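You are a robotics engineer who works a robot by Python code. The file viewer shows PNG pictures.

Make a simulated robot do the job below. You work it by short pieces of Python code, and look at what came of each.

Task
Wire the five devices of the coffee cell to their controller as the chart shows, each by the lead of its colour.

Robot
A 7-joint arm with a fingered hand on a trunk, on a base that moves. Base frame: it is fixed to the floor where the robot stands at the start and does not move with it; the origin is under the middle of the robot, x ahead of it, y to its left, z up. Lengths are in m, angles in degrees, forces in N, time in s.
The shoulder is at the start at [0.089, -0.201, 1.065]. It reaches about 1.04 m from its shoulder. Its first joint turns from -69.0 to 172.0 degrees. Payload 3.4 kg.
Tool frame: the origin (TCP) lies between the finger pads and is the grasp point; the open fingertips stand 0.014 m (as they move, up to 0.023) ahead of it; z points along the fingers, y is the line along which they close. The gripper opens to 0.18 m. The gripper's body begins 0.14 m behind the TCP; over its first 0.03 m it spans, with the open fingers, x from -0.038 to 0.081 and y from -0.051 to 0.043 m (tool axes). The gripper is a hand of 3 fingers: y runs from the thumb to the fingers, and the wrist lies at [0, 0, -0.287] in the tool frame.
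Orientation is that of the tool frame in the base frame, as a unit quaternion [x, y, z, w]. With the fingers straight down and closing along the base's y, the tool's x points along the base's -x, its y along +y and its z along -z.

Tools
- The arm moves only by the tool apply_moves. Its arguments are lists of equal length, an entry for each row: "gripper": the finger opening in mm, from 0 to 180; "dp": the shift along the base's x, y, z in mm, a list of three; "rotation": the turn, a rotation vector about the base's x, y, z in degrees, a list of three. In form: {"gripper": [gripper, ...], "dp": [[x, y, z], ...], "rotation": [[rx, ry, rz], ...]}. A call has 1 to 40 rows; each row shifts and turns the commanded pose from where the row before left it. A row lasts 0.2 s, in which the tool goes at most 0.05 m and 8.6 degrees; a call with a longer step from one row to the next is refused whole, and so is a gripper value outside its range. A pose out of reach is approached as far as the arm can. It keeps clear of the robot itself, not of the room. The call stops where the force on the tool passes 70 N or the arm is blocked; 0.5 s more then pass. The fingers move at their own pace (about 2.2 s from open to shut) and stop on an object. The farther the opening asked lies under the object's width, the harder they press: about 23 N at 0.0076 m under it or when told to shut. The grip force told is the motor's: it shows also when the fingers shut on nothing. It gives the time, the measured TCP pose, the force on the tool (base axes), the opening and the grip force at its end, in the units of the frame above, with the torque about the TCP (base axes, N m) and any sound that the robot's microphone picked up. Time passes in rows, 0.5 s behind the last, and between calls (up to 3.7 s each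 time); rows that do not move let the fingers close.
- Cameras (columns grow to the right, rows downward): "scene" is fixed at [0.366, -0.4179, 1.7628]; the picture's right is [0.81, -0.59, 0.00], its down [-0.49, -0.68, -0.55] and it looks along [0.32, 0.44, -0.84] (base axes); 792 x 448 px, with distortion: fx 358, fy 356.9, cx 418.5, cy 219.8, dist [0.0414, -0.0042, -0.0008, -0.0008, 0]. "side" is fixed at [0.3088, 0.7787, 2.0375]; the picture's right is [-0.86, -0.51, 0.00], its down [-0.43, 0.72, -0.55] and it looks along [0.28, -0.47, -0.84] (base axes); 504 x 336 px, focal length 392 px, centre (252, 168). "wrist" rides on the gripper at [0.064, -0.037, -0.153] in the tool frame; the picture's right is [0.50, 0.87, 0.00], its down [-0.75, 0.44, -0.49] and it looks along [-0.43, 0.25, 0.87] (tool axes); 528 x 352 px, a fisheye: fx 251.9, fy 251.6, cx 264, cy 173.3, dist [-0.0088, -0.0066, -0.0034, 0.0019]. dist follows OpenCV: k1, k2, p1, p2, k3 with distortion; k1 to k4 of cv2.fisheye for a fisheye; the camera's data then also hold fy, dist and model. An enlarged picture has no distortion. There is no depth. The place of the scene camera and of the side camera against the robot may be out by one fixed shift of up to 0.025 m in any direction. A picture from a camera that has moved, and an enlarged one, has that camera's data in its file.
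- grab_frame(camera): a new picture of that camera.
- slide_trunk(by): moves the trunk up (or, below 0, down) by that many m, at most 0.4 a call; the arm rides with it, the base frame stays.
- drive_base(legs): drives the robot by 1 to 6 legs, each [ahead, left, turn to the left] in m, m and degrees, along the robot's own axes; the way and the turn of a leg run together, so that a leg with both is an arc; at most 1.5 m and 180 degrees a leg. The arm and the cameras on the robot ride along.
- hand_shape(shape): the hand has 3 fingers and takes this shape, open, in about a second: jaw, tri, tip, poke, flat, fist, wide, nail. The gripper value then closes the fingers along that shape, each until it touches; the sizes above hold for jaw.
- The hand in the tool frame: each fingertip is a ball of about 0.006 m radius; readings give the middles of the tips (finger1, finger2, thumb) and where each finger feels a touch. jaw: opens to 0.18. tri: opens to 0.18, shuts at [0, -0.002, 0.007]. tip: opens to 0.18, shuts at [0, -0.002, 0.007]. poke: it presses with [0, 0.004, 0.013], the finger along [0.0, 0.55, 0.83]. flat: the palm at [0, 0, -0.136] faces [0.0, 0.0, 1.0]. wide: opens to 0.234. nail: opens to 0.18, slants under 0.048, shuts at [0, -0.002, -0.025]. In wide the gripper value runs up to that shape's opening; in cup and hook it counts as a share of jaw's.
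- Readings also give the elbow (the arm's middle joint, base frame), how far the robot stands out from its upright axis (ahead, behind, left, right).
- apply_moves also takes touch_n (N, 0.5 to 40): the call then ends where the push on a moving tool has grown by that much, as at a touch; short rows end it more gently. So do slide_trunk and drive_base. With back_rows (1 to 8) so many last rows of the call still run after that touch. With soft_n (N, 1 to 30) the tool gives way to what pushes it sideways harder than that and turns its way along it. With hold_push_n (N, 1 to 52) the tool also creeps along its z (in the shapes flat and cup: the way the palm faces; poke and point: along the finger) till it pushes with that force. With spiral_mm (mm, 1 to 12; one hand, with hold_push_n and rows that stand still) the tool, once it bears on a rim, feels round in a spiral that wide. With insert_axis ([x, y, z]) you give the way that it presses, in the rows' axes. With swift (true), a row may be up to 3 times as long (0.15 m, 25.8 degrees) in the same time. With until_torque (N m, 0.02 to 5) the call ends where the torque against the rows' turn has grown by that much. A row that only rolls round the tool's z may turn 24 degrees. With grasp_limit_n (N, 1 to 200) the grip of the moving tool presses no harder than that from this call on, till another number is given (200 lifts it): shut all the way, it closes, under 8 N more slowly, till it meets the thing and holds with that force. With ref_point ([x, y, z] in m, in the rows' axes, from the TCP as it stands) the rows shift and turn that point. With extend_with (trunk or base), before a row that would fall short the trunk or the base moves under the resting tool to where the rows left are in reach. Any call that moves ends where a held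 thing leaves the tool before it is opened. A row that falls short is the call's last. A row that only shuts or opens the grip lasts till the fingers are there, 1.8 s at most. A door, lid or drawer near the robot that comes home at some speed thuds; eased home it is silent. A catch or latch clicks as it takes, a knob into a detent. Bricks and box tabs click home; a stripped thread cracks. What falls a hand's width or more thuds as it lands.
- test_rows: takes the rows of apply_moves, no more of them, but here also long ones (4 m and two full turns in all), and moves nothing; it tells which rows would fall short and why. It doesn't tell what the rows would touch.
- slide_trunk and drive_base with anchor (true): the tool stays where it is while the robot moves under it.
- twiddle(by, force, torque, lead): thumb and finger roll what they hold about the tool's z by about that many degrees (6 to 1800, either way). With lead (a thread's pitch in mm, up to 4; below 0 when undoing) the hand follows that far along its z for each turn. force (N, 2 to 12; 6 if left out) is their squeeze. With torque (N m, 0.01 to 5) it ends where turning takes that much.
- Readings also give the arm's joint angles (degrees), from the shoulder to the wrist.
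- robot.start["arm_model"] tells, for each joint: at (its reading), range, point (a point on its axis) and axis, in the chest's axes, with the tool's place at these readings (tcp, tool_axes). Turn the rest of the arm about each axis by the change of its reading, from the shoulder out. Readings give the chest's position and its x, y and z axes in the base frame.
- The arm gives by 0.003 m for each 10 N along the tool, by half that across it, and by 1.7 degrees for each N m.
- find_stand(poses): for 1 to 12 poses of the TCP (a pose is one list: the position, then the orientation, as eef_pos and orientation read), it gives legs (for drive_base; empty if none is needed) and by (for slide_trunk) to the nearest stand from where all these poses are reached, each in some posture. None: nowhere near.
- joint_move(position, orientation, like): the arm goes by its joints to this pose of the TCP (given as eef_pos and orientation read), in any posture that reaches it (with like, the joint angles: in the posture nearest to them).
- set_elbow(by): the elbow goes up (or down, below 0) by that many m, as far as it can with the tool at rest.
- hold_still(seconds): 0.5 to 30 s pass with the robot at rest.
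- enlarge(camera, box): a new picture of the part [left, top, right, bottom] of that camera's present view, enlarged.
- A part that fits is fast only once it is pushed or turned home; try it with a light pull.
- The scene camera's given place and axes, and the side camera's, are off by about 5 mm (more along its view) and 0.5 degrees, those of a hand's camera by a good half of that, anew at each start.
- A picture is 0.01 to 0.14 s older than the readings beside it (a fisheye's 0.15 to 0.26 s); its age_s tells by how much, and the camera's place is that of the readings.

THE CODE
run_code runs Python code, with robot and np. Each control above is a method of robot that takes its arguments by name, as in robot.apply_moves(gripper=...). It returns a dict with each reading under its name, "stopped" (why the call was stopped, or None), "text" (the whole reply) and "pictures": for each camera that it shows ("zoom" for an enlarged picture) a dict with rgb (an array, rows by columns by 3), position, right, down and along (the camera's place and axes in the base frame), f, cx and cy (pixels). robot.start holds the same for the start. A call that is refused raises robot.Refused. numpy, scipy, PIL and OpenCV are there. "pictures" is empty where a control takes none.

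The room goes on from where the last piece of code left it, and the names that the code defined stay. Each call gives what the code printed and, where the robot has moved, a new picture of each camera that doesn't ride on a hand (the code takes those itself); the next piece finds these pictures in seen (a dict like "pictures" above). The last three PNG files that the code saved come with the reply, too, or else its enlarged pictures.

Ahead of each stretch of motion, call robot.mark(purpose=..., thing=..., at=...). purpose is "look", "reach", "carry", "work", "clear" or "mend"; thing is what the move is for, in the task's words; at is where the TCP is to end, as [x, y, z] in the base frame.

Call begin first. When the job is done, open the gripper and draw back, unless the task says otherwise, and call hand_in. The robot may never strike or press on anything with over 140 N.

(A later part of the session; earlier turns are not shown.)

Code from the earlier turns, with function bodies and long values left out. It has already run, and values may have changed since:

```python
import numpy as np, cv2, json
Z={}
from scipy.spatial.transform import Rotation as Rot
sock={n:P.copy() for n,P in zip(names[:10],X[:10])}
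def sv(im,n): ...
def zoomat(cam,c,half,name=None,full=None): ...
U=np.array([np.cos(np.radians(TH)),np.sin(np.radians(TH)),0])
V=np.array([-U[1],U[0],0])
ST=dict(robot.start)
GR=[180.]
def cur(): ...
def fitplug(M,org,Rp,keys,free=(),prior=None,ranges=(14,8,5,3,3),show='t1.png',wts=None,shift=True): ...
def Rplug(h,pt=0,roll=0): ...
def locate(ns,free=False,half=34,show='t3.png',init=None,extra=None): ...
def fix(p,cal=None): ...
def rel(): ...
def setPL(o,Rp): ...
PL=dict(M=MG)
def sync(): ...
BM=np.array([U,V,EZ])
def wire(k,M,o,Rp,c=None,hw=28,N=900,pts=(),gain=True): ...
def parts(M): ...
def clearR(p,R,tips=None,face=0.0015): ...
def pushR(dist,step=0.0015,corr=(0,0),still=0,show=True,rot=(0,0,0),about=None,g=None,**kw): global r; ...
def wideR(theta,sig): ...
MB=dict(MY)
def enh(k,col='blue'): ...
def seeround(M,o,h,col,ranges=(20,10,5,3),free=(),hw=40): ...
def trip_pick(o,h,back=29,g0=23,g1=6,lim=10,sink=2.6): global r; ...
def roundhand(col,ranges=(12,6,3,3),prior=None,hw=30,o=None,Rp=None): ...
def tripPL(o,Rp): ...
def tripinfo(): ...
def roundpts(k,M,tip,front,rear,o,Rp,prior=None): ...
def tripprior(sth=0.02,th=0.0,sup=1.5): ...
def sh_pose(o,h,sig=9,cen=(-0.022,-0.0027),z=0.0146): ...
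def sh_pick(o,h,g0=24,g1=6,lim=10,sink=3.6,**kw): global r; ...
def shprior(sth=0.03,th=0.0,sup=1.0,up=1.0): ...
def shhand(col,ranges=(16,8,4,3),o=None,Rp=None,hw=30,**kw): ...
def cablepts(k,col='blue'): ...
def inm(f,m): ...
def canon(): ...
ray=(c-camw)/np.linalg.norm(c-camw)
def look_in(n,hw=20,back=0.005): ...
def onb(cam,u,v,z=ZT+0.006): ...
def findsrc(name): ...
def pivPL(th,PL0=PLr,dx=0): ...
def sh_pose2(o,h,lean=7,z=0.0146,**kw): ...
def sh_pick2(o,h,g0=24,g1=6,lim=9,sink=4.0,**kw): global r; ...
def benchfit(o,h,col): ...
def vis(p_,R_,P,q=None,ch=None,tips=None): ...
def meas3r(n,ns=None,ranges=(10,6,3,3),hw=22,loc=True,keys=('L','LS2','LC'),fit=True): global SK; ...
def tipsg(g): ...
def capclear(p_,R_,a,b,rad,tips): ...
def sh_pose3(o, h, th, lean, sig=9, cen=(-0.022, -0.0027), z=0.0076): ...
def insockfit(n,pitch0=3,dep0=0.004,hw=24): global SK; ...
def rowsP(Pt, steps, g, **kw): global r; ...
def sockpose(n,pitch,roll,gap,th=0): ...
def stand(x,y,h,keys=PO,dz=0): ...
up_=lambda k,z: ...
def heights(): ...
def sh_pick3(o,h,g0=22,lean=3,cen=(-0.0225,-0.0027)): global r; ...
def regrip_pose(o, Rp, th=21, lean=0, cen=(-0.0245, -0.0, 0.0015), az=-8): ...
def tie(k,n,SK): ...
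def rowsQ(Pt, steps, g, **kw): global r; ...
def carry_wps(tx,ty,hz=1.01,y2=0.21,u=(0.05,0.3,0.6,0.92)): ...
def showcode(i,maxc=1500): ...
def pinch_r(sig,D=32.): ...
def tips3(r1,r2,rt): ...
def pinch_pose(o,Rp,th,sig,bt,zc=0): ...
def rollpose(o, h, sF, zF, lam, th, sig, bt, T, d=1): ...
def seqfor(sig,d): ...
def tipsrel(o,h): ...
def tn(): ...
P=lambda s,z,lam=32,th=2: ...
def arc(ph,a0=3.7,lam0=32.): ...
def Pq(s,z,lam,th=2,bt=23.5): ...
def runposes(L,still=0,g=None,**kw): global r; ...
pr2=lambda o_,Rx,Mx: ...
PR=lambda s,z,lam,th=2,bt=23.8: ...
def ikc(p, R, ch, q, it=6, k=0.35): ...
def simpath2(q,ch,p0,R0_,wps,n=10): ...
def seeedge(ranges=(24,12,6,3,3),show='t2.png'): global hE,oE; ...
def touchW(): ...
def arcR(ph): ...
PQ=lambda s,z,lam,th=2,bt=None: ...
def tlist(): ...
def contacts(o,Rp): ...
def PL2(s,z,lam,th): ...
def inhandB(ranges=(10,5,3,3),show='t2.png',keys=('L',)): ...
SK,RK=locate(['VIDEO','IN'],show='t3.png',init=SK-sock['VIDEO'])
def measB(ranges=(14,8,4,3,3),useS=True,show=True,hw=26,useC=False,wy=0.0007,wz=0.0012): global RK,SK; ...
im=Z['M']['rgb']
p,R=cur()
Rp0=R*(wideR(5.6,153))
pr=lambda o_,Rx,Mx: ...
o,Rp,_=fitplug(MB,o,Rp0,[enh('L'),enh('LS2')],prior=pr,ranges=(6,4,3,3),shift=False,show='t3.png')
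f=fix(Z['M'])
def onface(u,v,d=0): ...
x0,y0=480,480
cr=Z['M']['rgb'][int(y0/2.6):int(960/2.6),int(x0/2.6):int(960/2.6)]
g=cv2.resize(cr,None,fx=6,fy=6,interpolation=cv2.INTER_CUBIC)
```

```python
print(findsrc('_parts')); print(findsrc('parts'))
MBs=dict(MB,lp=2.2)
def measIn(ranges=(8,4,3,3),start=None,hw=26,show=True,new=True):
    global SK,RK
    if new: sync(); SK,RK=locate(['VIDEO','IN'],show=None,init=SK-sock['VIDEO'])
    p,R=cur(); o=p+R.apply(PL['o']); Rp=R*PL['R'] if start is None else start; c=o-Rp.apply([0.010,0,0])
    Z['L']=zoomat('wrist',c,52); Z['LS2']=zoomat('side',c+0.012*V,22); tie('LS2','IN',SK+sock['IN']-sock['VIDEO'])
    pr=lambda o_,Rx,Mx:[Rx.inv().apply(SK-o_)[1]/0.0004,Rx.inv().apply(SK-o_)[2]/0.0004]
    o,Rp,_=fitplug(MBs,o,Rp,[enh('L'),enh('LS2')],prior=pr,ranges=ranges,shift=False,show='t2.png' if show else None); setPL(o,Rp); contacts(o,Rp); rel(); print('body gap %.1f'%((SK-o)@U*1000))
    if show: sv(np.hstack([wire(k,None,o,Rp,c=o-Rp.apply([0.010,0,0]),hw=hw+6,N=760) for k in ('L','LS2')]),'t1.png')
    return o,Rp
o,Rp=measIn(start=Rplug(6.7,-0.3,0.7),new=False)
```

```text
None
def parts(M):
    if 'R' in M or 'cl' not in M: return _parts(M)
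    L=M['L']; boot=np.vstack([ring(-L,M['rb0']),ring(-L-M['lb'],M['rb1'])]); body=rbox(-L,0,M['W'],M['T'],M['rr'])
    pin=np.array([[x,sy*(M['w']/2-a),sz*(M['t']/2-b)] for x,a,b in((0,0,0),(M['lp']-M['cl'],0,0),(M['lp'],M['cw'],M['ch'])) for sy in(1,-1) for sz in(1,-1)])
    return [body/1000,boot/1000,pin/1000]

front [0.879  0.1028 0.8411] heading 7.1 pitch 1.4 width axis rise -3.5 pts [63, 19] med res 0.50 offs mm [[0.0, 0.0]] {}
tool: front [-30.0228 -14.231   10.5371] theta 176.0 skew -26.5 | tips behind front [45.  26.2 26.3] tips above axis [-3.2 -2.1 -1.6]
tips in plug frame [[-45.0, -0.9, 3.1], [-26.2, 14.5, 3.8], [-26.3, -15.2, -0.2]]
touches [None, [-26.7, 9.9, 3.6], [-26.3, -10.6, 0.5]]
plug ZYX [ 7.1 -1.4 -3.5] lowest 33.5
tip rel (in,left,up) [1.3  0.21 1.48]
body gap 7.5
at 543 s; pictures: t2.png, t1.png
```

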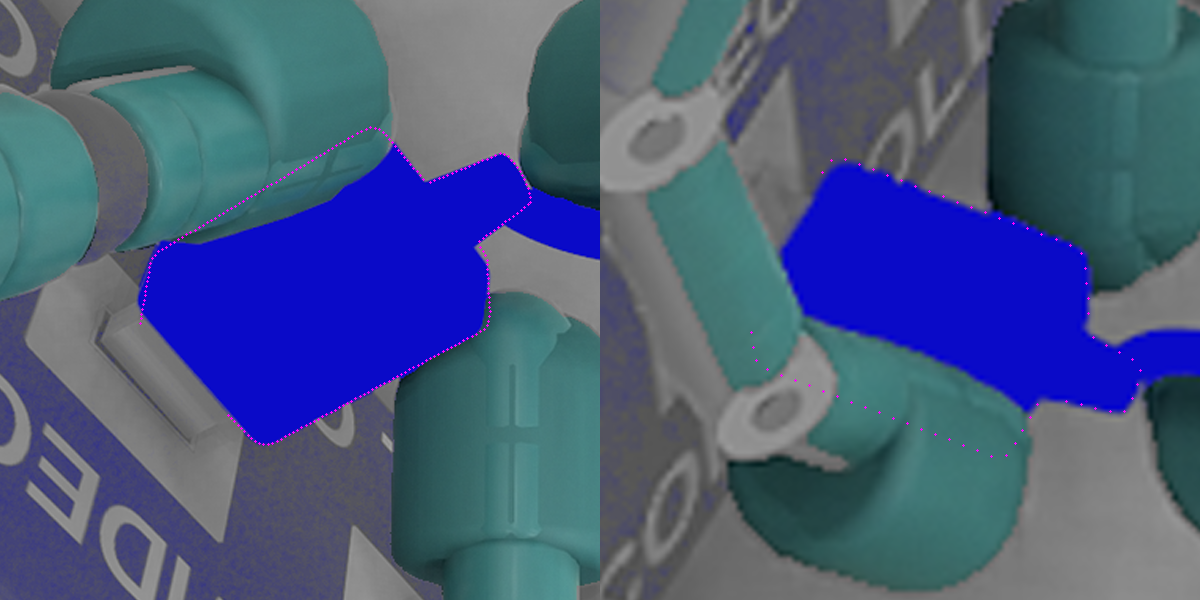

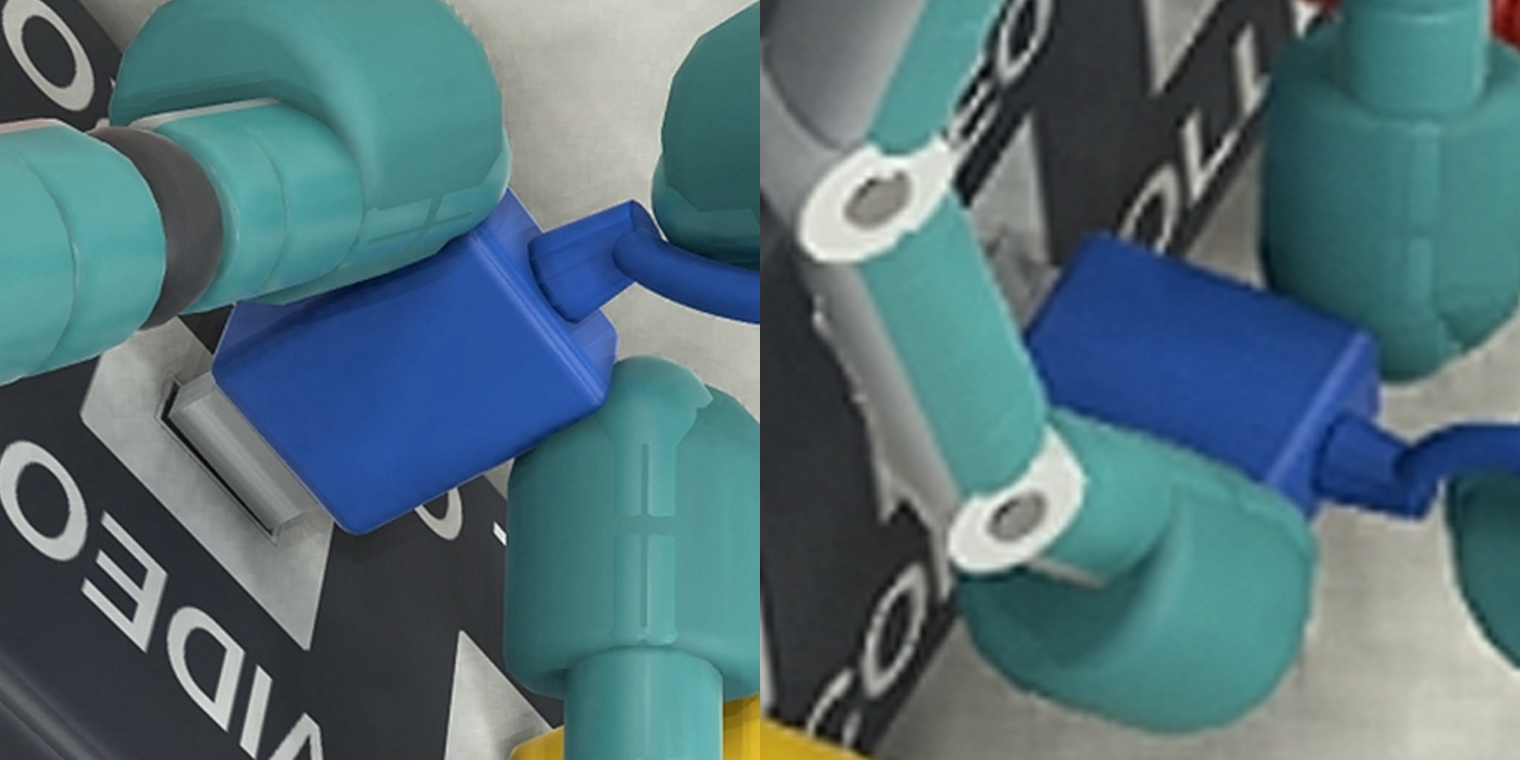

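```python
pushR(0.0075,step=0.001,corr=(-0.1,0.35),touch_n=3.2)
o,Rp=measIn(start=Rplug(6.7,0,0)); print(clearR(*cur()))
def mouth():
    Z['M']=zoomat('wrist',SK-0.003*U,17); g=cv2.resize(Z['M']['rgb'],None,fx=1.9,fy=1.9,interpolation=cv2.INTER_CUBIC); sv(np.clip((g.astype(float)-30)*1.5,0,255).astype(np.uint8),'t3.png')
mouth()
```

```text
stopped: stopped in row 5: the force on the tool changed by as much as was asked; the commanded pose now lies on the row's line, as far along as the tool got
clock: 544.2
eef_pos: [0.8471, 0.0982, 0.8483]
ft_force: [-1.6, -0.1, 0.0]
moment: [0.0, -0.01, 0.01]
opening: 0.0208
grasp_force: 3.0
fingertips: [[0.0102, 0.0054, 0.0046], [-0.0123, 0.0113, 0.0065], [0.0001, -0.016, 0.0069]]
touch: [-, [-0.0097, 0.0084, 0.0072], [-0.0009, -0.0112, 0.0072]]
joint angles: [49.4, 94.0, -75.4, 66.0, -75.6, 59.2, 106.3]
elbow: [0.6305, -0.2049, 1.2756]
robot x, y, heading: [0.0452, -0.1415, 80.2]
B over bench 0.338 A 0.338
F(in,left,up) [-1.6  0.1  0. ] M [-0.   -0.01  0.01]
sync: moved [-0.6 -1.6  0.7] deg 0.17
locate VIDEO shift (in,left,up) mm [ 1.75 -1.41  0.06] turn deg [-0.18  0.23 -0.29] size 30.18 21.91 med res 0.29 [33, 29]
front [0.8795 0.1019 0.8418] heading 6.7 pitch 1.8 width axis rise -3.6 pts [62, 17] med res 0.52 offs mm [[-0.0, 0.0]] {}
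tool: front [-29.3972 -14.0933  10.0983] theta 176.5 skew -26.8 | tips behind front [44.4 26.9 25.6] tips above axis [-3.1 -2.6 -1.4]
tips in plug frame [[-44.4, -1.0, 3.0], [-26.9, 14.4, 4.4], [-25.6, -15.1, -0.4]]
touches [None, [-27.9, 10.8, 3.0], [-26.8, -10.4, -0.1]]
plug ZYX [ 6.7 -1.8 -3.6] lowest 34.0
tip rel (in,left,up) [1.75 0.22 1.63]
body gap 7.1
{'CTRL': (8.5, 1), 'table': 44.6, 'palm': 184.8, 'wrist': 203.1}
at 544 s; pictures: scene, side, t2.png, t1.png, t3.png
```

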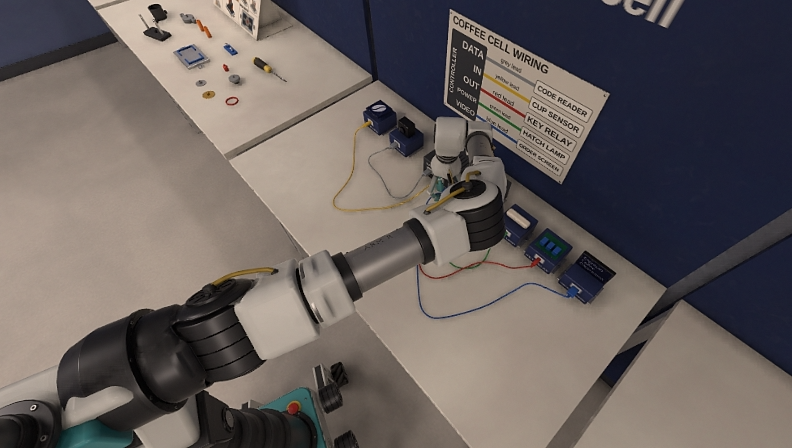

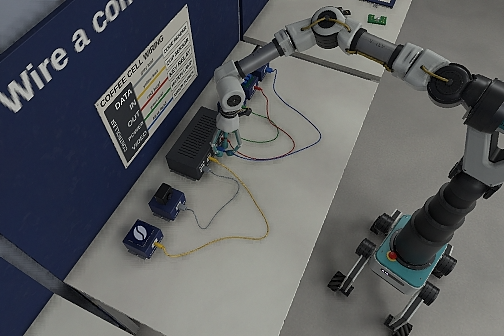

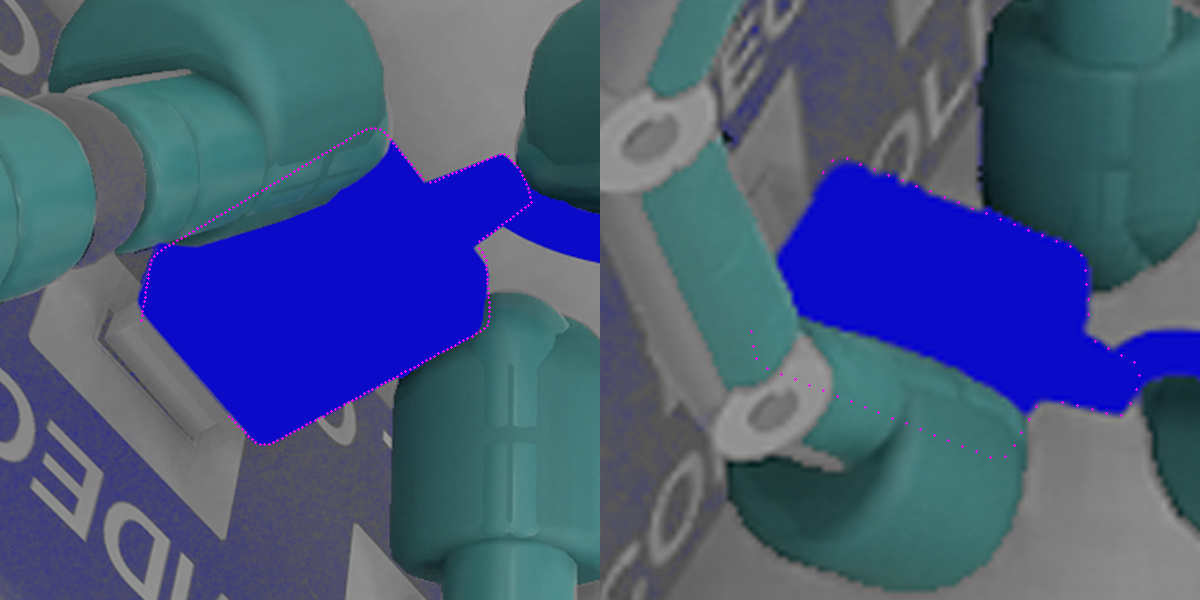

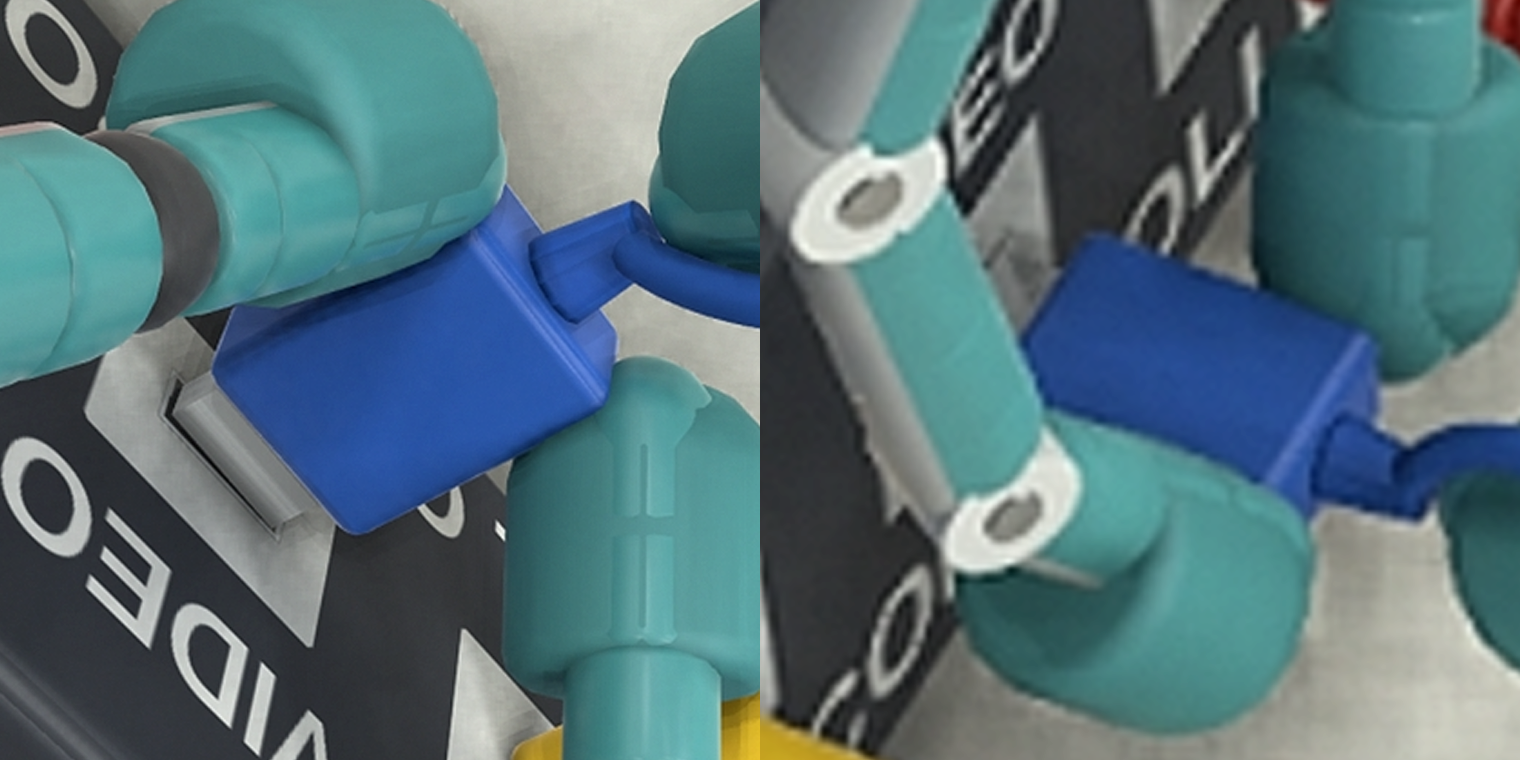

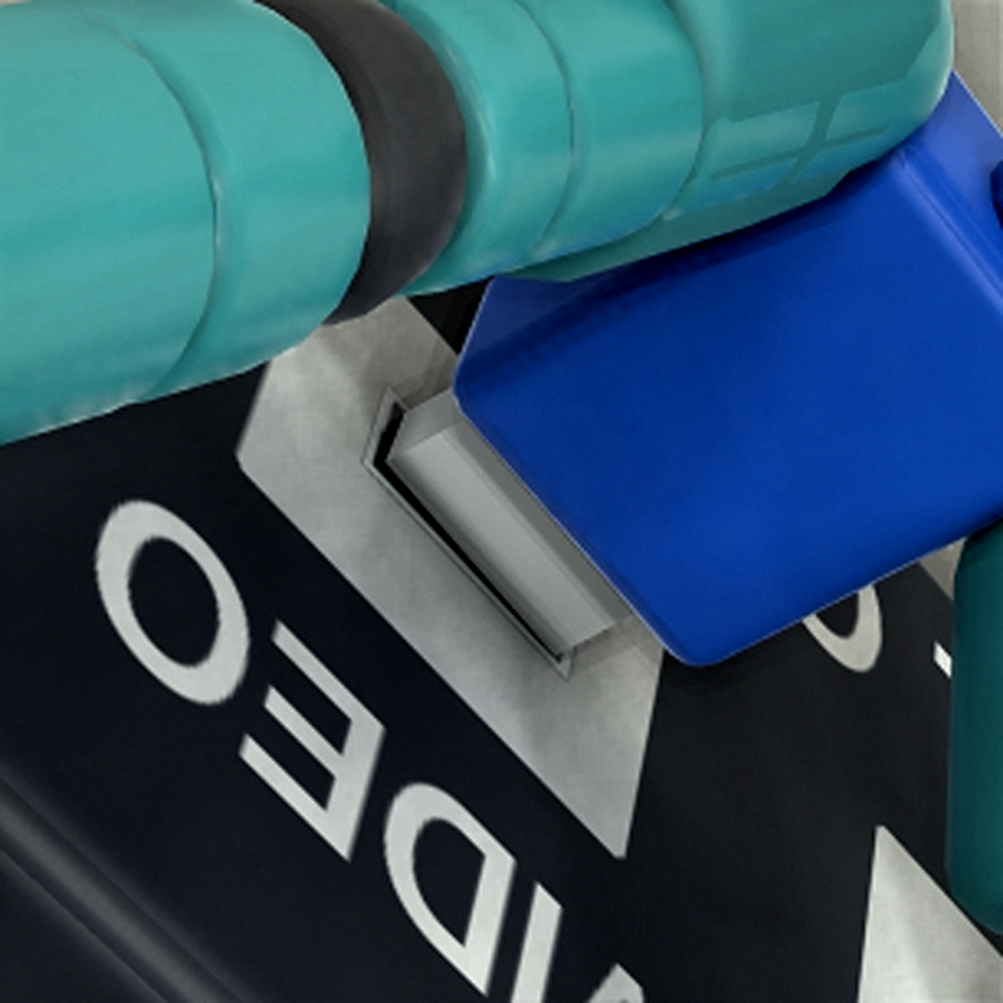

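```python
T_=np.array(ST['fingertips']); Pt=np.array([-0.0068,-0.0027,0.007]); print(T_[1:].mean(0))
p,R=cur(); Rb=Rot.from_rotvec(-V*np.radians(8))*R; pb=p+R.apply(Pt)-Rb.apply(Pt)
print('seat clearance after the tilt',clearR(pb+0.007*U,Rb))
rowsQ(Pt,[(0,0,0,1.5,0),(0,0,0,2.3,0),(0,0,0,2.4,0),(0,0,0,1.8,0),(0,0,0,0,0),(0,0,0,0,0),(0,0,0,0,0)],[GR[0]]*7,grasp_limit_n=2.5)
p1,R1=cur(); Rn=R1.inv()*R; PL['o']=Pt+Rn.apply(PL['o']-Pt)
o,Rp=measIn(start=Rplug(6.7,0,0)); print(clearR(*cur())); mouth()
```

```text
[-0.0061 -0.0024  0.0067]
seat clearance after the tilt {'CTRL': (6.8, 1), 'table': 41.1, 'palm': 173.3, 'wrist': 197.6}
stopped: None
clock: 545.7
eef_pos: [0.8459, 0.0978, 0.8479]
ft_force: [-1.4, -0.5, -0.3]
mean force: [-1.72, -0.74, -0.47]
moment: [0.02, 0.04, 0.01]
opening: 0.0207
grasp_force: 2.5
fingertips: [[0.0102, 0.0054, 0.0046], [-0.0134, 0.0107, 0.0075], [0.0001, -0.016, 0.0069]]
touch: [-, [-0.0111, 0.0065, 0.0078], [-0.0015, -0.0125, 0.0065]]
joint angles: [48.0, 97.2, -75.1, 75.5, -86.2, 52.0, 117.5]
elbow: [0.6288, -0.2198, 1.2889]
robot x, y, heading: [0.0452, -0.1415, 80.2]
B over bench 0.339 A 0.330
touch below tip centre [None, 0.3, -0.4] mean None
F [-1.8 -0.5 -0.5] M [0.02 0.04 0.01]
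sync: moved [ 0.3 -0.8 -0.2] deg 0.34
locate VIDEO shift (in,left,up) mm [ 4.08  0.16 -2.56] turn deg [ 0.04  0.01 -0.13] size 30.1 21.9 med res 0.11 [24, 23]
front [0.8808 0.1041 0.8384] heading 8.9 pitch -2.1 width axis rise 6.3 pts [68, 13] med res 0.27 offs mm [[-0.0, -0.0]] {}
tool: front [-29.4758 -13.0272  17.1972] theta 163.1 skew -24.6 | tips behind front [45.5 26.4 27.2] tips above axis [-0.5 -4.6 -1.2]
tips in plug frame [[-45.5, -0.5, 0.6], [-26.4, 14.6, 2.4], [-27.2, -15.3, 3.7]]
touches [None, [-26.6, 9.8, 2.1], [-27.4, -11.5, 3.9]]
plug ZYX [8.9 2.1 6.4] lowest 31.1
tip rel (in,left,up) [1.03 1.02 0.2 ]
body gap 7.8
{'CTRL': (12.9, 1), 'table': 40.8, 'palm': 172.8, 'wrist': 197.2}
at 546 s; pictures: scene, side, t2.png, t1.png, t3.png
```

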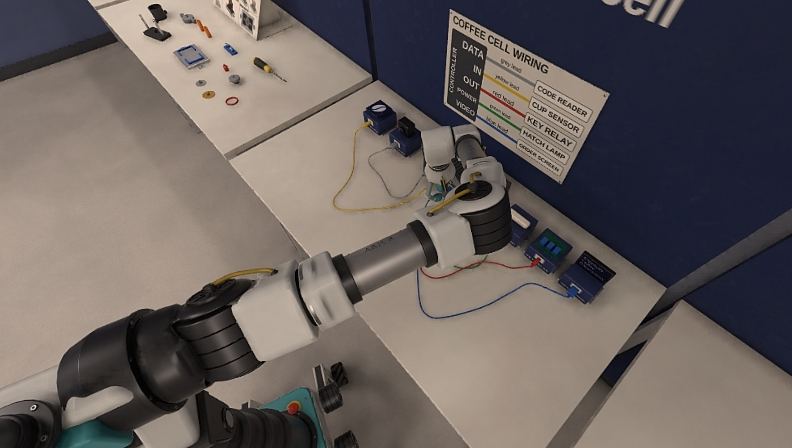

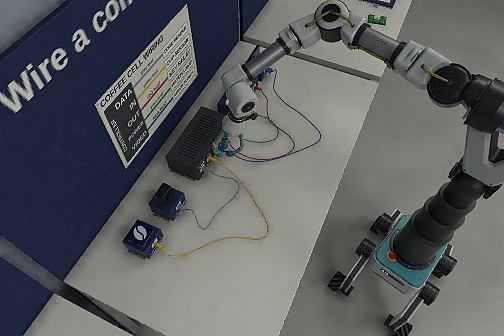

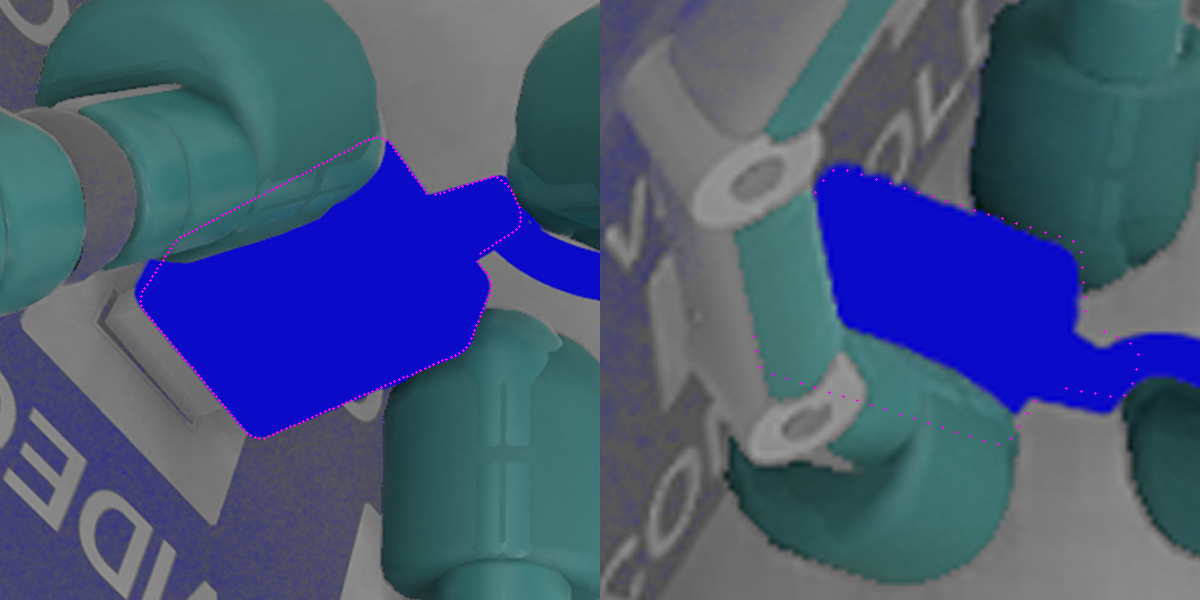

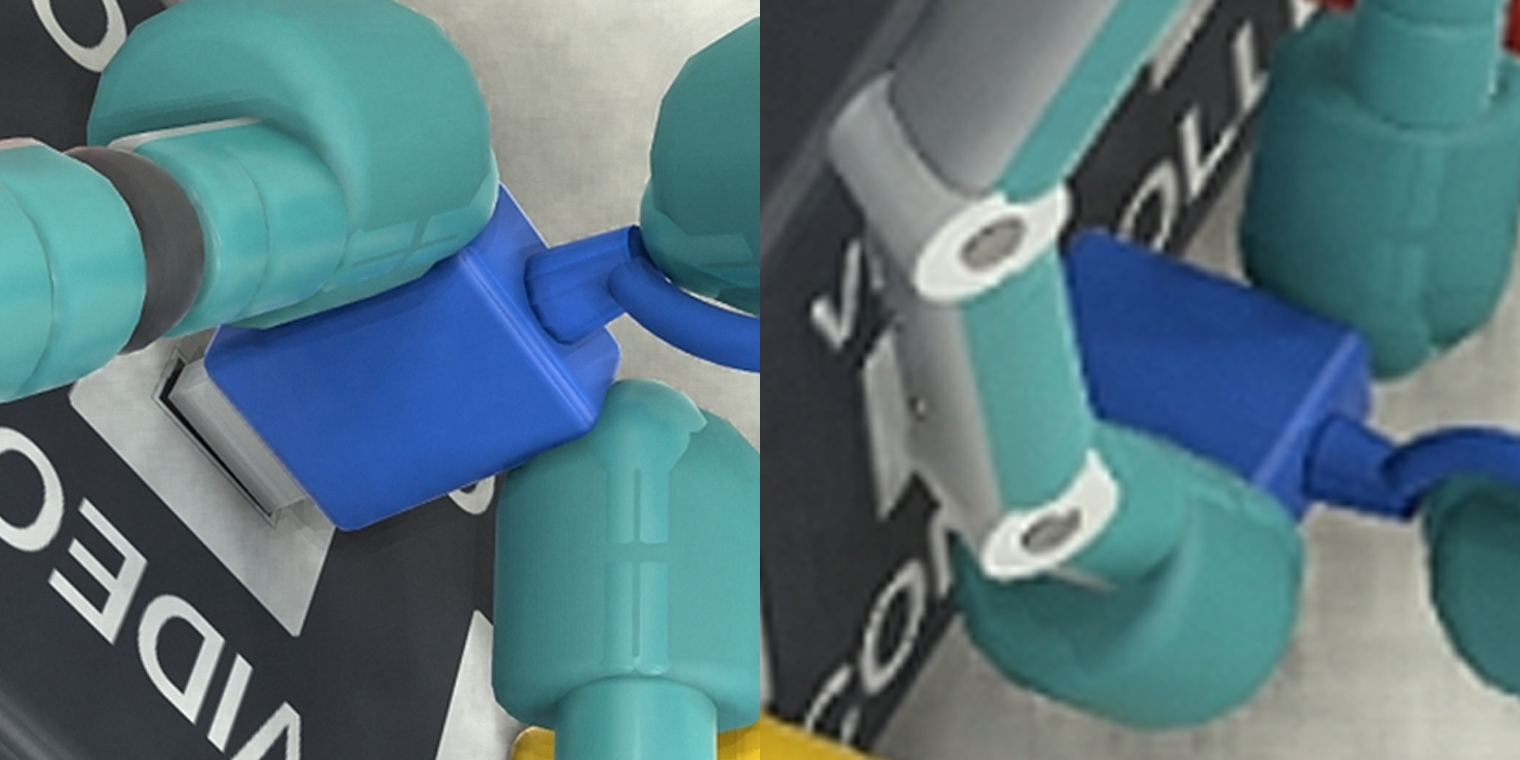

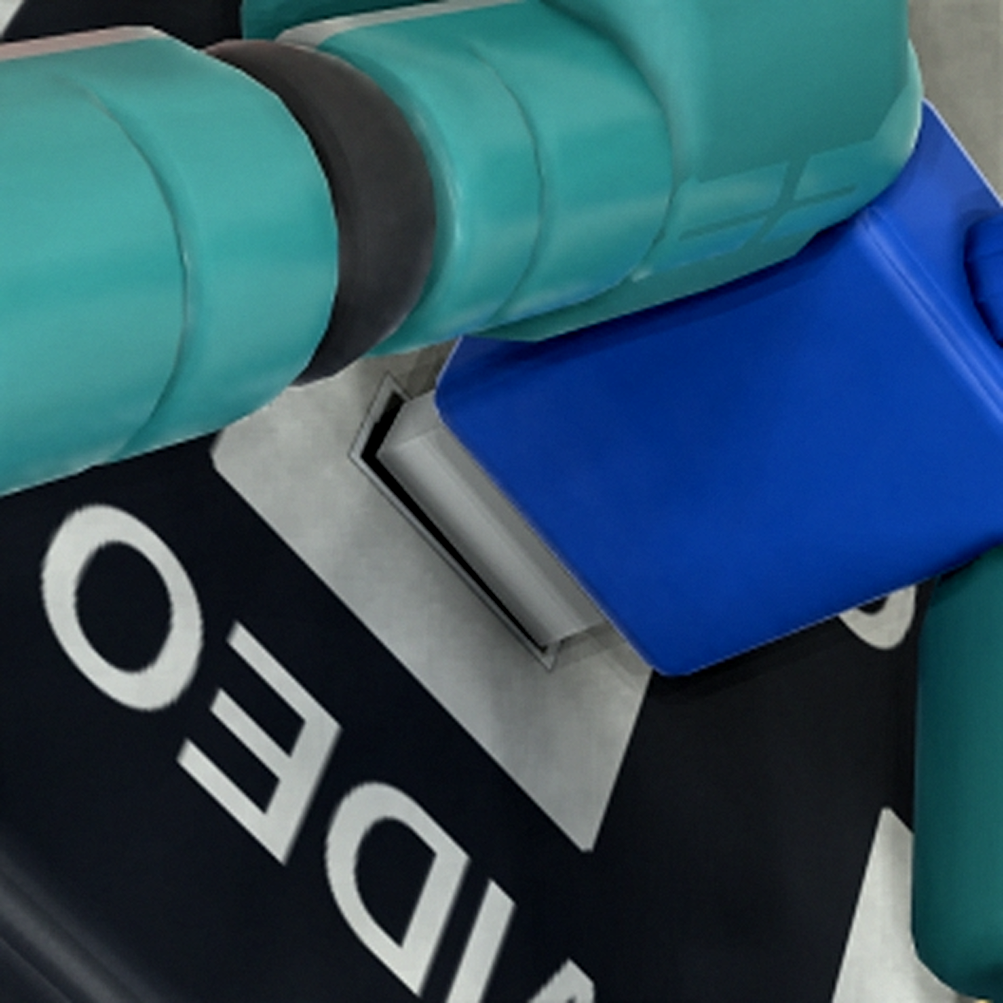

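```python
pushR(0.0065,step=0.0011,corr=(-0.3,-0.4),touch_n=4.8,grasp_limit_n=3)
o,Rp=measIn(start=Rplug(6.7,0,0)); print(clearR(*cur())); mouth()
```

```text
stopped: None
clock: 547.3
eef_pos: [0.8488, 0.0971, 0.8466]
ft_force: [-5.5, -1.9, 0.3]
moment: [-0.01, 0.06, -0.03]
opening: 0.021
grasp_force: 2.8
fingertips: [[0.0111, 0.0062, 0.0061], [-0.0112, 0.0123, 0.0067], [0.0001, -0.016, 0.0069]]
touch: [[0.0062, 0.0037, 0.0072], [-0.009, 0.0083, 0.0071], [-0.0015, -0.0126, 0.007]]
joint angles: [48.0, 96.6, -75.2, 74.0, -85.2, 52.0, 116.1]
elbow: [0.6257, -0.2172, 1.2865]
robot x, y, heading: [0.0452, -0.1416, 80.2]
B over bench 0.338 A 0.329
F(in,left,up) [-5.7 -1.3  0.3] M [-0.    0.06 -0.03]
sync: moved [ 0.8  0.5 -1. ] deg 0.11
locate VIDEO shift (in,left,up) mm [ 4.67  0.95 -4.16] turn deg [-0.04 -0.06 -0.13] size 30.1 21.9 med res 0.10 [24, 23]
front [0.8823 0.1044 0.8373] heading 5.7 pitch 4.0 width axis rise 8.3 pts [40, 14] med res 0.40 offs mm [[-0.0, 0.0]] {}
tool: front [-27.9932 -12.2597  15.8231] theta 169.8 skew -28.0 | tips behind front [44.2 27.6 24. ] tips above axis [-2.6 -6.  -3.8]
tips in plug frame [[-44.2, -2.2, 3.0], [-27.6, 13.9, 4.1], [-24.0, -16.4, 6.1]]
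touches [[-38.6, -2.1, 2.7], [-27.5, 9.3, 4.0], [-24.2, -12.6, 5.8]]
plug ZYX [ 5.7 -4.   8.3] lowest 27.8
tip rel (in,left,up) [ 1.92 -0.09  1.63]
body gap 6.9
{'CTRL': (10.1, 1), 'table': 37.6, 'palm': 170.7, 'wrist': 195.2}
at 547 s; pictures: scene, side, t2.png, t1.png, t3.png
```

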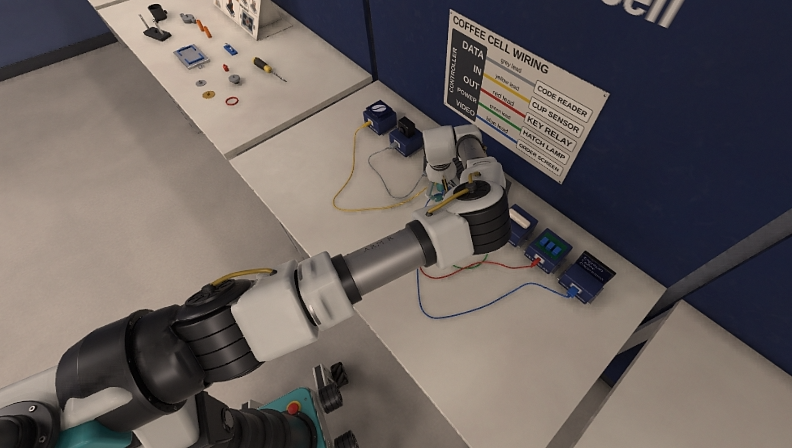

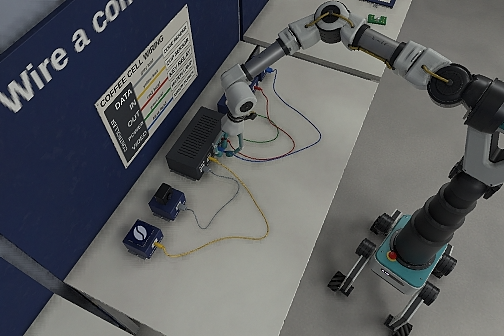

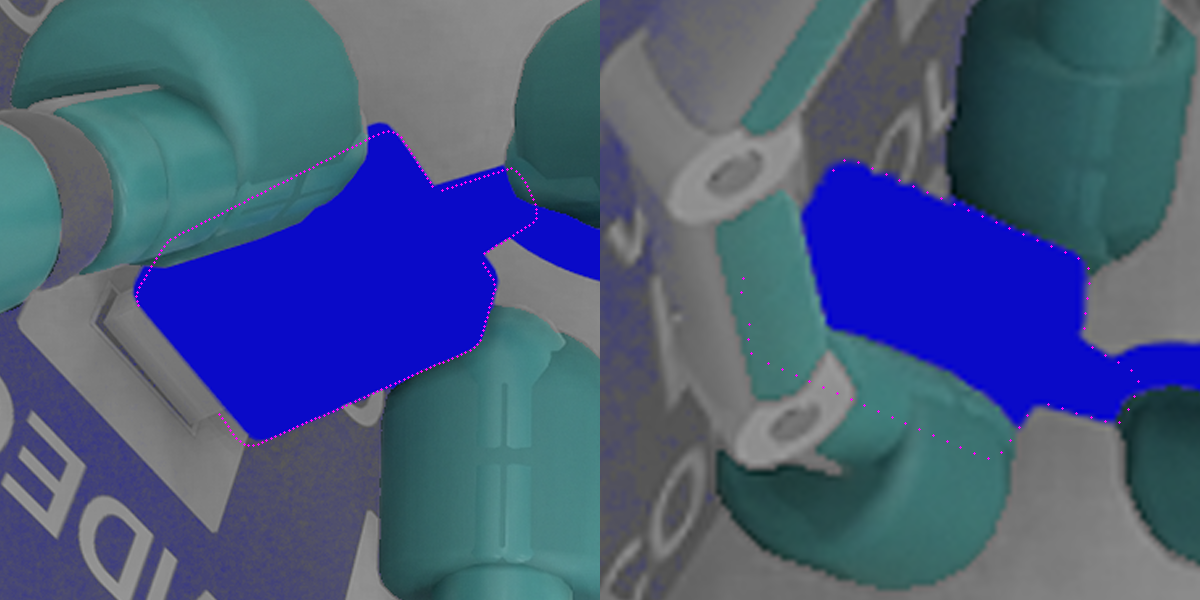

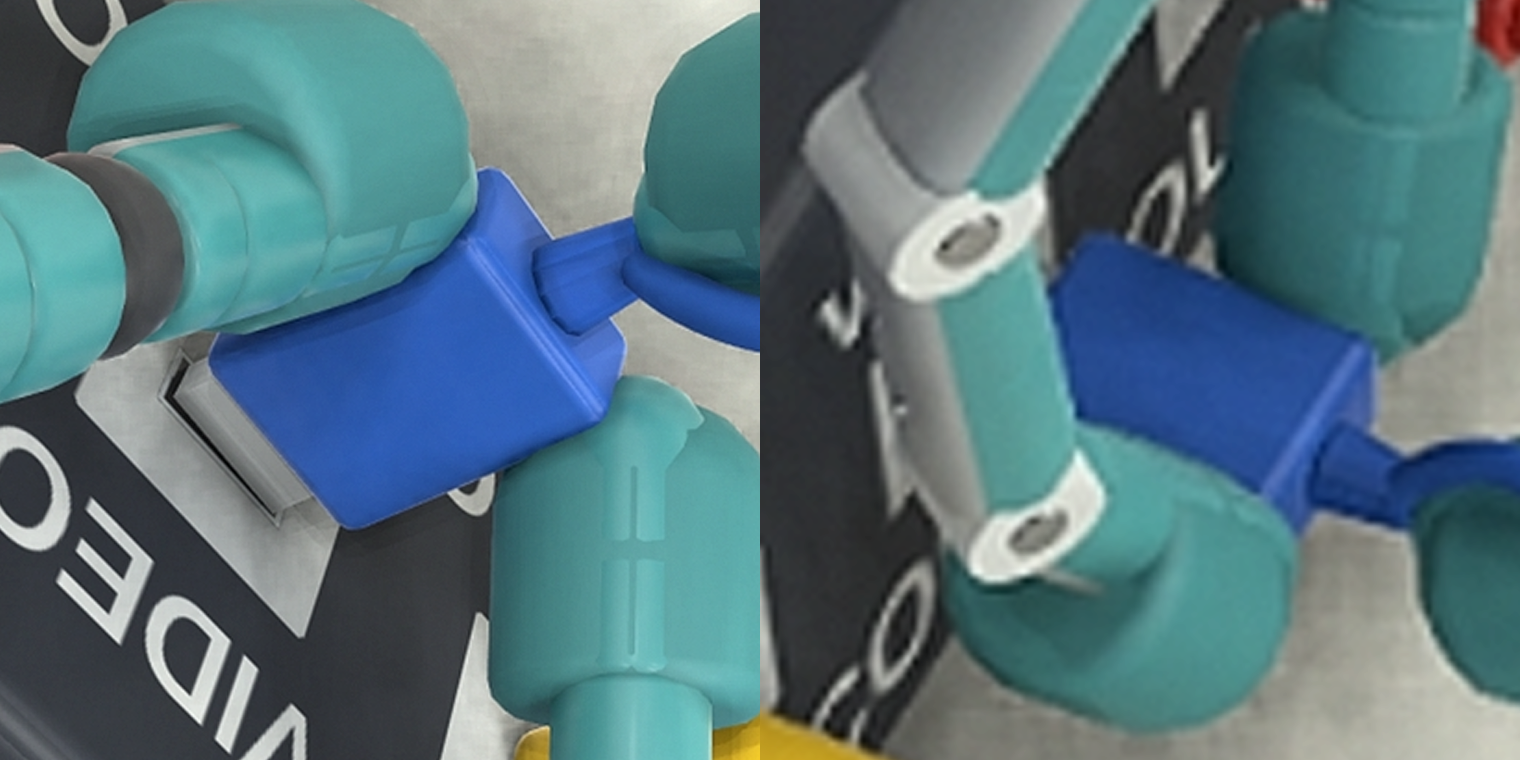

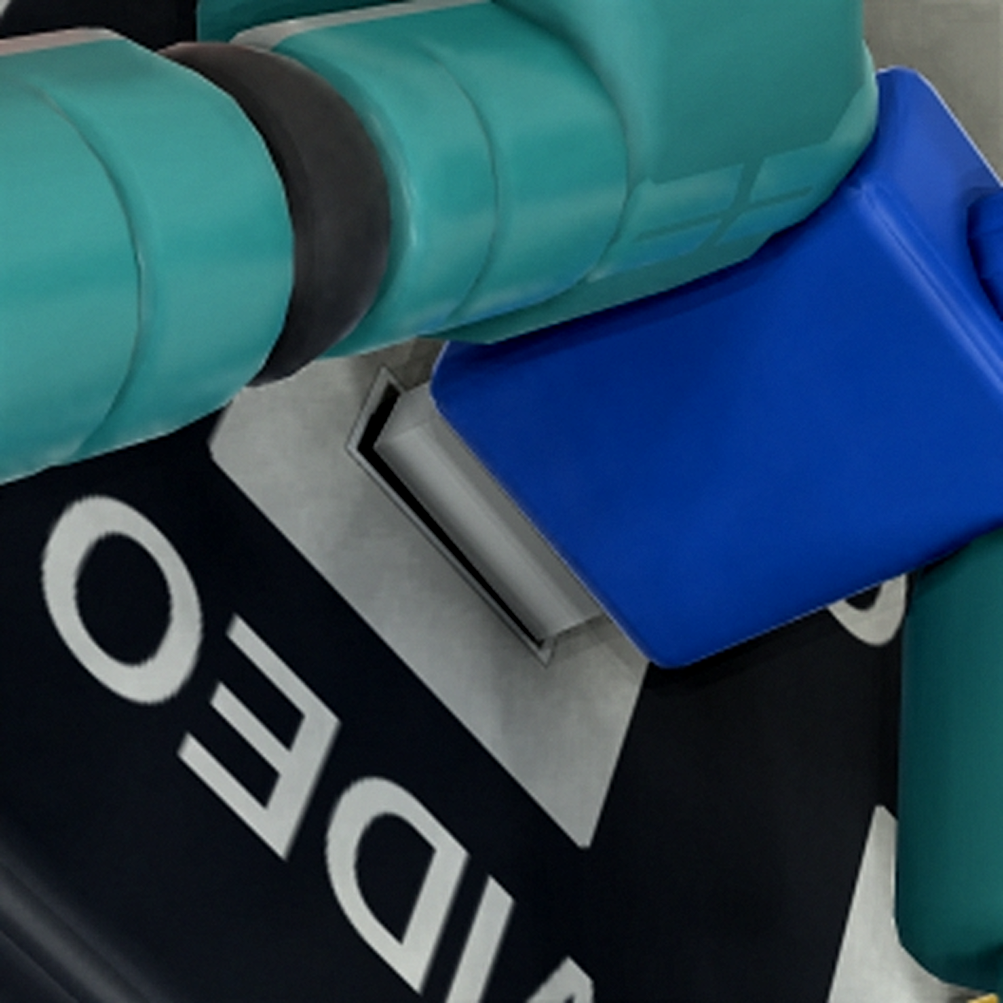

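```python
def mouth2():
    Z['M']=zoomat('wrist',SK-0.001*U,11); g=cv2.resize(Z['M']['rgb'],None,fx=2.2,fy=2.2,interpolation=cv2.INTER_CUBIC); sv(np.clip((g.astype(float)-40)*1.9,0,255).astype(np.uint8),'t1.png'); print(Z['M']['rgb'].shape)
mouth2()
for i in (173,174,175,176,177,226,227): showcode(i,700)
```

```text
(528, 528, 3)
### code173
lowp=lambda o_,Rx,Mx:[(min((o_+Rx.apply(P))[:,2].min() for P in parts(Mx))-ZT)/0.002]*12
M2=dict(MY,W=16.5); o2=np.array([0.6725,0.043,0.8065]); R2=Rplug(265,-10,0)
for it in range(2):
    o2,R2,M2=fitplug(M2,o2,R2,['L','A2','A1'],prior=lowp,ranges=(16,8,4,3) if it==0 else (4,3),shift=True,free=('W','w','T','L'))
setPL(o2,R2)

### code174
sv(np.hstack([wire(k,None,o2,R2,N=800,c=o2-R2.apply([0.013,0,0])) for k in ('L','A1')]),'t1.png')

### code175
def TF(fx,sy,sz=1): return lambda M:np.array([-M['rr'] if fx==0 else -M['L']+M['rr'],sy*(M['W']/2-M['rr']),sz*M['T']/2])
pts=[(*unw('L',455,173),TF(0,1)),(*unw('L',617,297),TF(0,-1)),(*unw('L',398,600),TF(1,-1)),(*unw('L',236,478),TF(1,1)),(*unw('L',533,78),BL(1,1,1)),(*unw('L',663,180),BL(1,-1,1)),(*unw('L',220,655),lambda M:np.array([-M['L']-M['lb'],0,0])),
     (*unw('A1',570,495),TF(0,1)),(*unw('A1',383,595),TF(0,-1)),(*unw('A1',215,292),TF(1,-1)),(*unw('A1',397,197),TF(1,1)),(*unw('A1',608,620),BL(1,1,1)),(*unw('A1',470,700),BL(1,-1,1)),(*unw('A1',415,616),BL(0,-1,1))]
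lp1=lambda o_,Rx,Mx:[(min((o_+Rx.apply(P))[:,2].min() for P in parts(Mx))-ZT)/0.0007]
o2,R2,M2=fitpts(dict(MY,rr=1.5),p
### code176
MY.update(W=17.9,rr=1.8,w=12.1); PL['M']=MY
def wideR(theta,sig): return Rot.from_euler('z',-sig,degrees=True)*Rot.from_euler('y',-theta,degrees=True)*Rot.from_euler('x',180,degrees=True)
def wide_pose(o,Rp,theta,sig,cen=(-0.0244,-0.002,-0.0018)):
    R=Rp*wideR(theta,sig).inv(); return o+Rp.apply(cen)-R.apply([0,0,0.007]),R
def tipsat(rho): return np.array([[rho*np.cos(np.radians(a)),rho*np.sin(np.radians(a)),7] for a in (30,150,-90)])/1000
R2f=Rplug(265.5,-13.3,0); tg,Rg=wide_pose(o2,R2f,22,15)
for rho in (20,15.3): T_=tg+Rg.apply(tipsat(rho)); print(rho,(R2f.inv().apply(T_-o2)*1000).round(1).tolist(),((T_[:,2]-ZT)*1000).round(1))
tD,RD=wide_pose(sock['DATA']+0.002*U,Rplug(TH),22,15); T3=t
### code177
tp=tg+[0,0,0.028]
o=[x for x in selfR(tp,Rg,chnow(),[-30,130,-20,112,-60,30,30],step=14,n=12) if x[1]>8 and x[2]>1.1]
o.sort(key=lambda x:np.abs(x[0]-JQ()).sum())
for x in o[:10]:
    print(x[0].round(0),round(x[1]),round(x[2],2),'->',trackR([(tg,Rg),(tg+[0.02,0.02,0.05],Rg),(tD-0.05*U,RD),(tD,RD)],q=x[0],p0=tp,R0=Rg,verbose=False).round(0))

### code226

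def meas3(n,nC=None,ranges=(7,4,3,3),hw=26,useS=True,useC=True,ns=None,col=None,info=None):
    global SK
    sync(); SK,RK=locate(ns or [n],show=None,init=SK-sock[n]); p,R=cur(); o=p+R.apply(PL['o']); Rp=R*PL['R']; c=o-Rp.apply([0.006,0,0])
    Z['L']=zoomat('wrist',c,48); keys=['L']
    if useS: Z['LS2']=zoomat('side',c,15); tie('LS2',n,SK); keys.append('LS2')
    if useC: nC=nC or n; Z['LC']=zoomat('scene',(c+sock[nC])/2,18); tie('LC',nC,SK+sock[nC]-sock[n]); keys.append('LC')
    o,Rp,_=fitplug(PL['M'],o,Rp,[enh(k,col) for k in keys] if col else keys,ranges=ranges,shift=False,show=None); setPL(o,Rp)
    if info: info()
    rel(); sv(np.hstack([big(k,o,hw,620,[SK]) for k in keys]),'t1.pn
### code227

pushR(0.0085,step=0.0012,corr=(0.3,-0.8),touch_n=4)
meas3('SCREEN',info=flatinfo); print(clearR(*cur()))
at 547 s; pictures: t1.png
```

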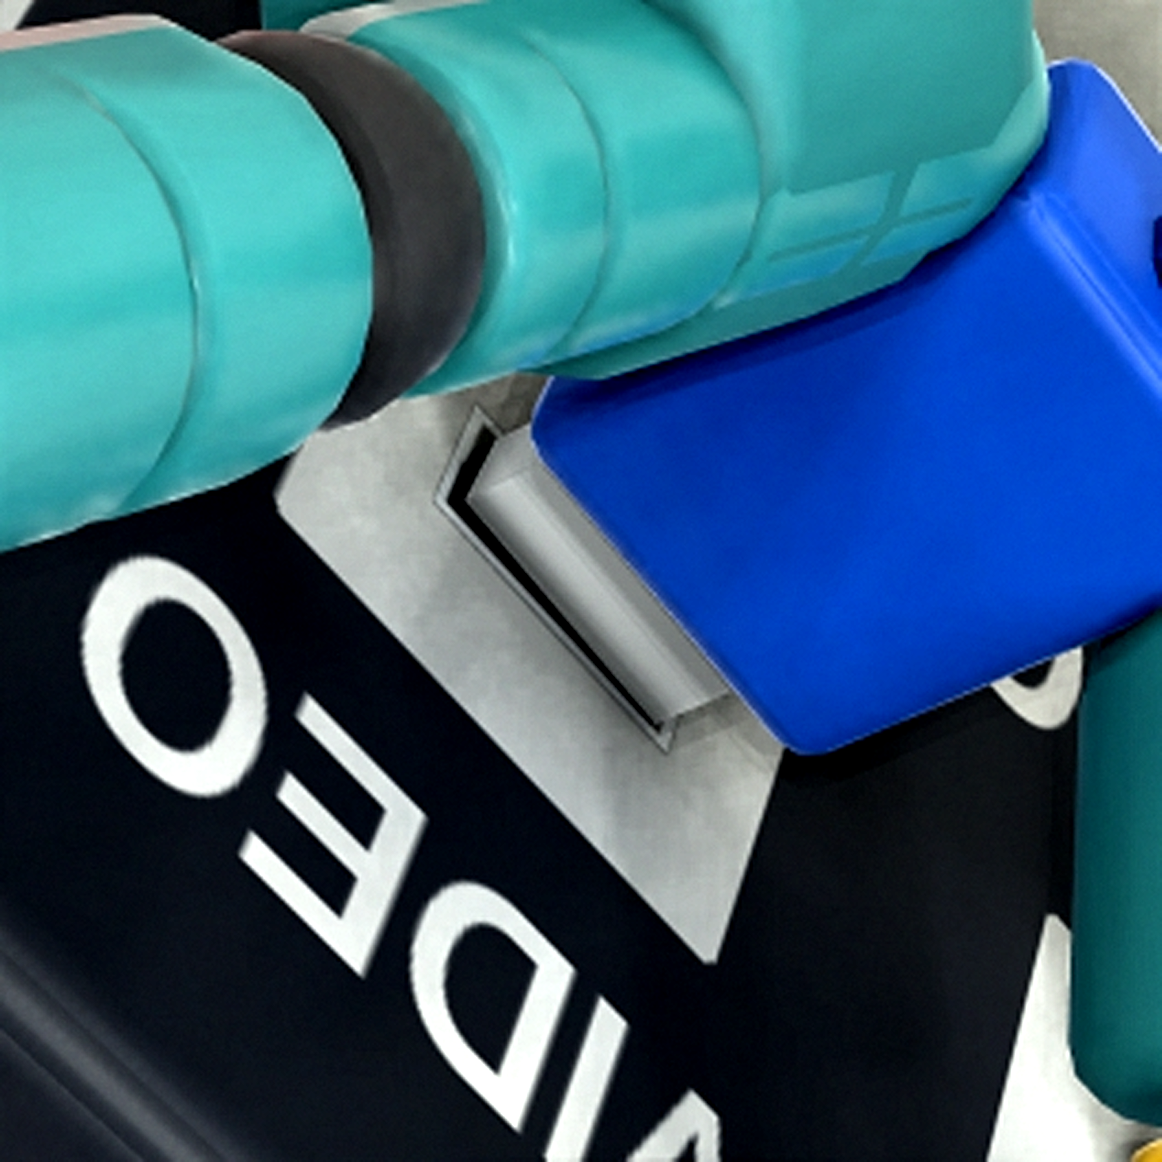

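```python
f=fix(Z['M']); x0,y0=185,175; cr=Z['M']['rgb'][y0:y0+180,x0:x0+180]
g=cv2.resize(cr,None,fx=6,fy=6,interpolation=cv2.INTER_CUBIC); sv(np.clip((g.astype(float)-40)*1.9,0,255).astype(np.uint8),'t1.png')
def onface(u,v,k=2.2,off=(0,0)):
    p0,dv=ray(f,(u+0.5)/k-0.5+off[0],(v+0.5)/k-0.5+off[1]); P_=p0+dv*((SK-p0)@U)/(dv@U); return (BM@(P_-SK)*1000)[1:].round(2)
for nm,uv in dict(inTR=(446,497),inBR=(485,421),inTL=(660,731),tTR=(467,495),tBR=(497,439),tTL=(663,719)).items(): print(nm,onface(*uv))
```

```text
inTR [-8.05  2.04]
inBR [-7.77 -3.68]
inTL [7.56 2.05]
tTR [-7.09  0.86]
tBR [-6.8  -3.46]
tTL [7.49 1.3 ]
at 547 s; pictures: t1.png
```

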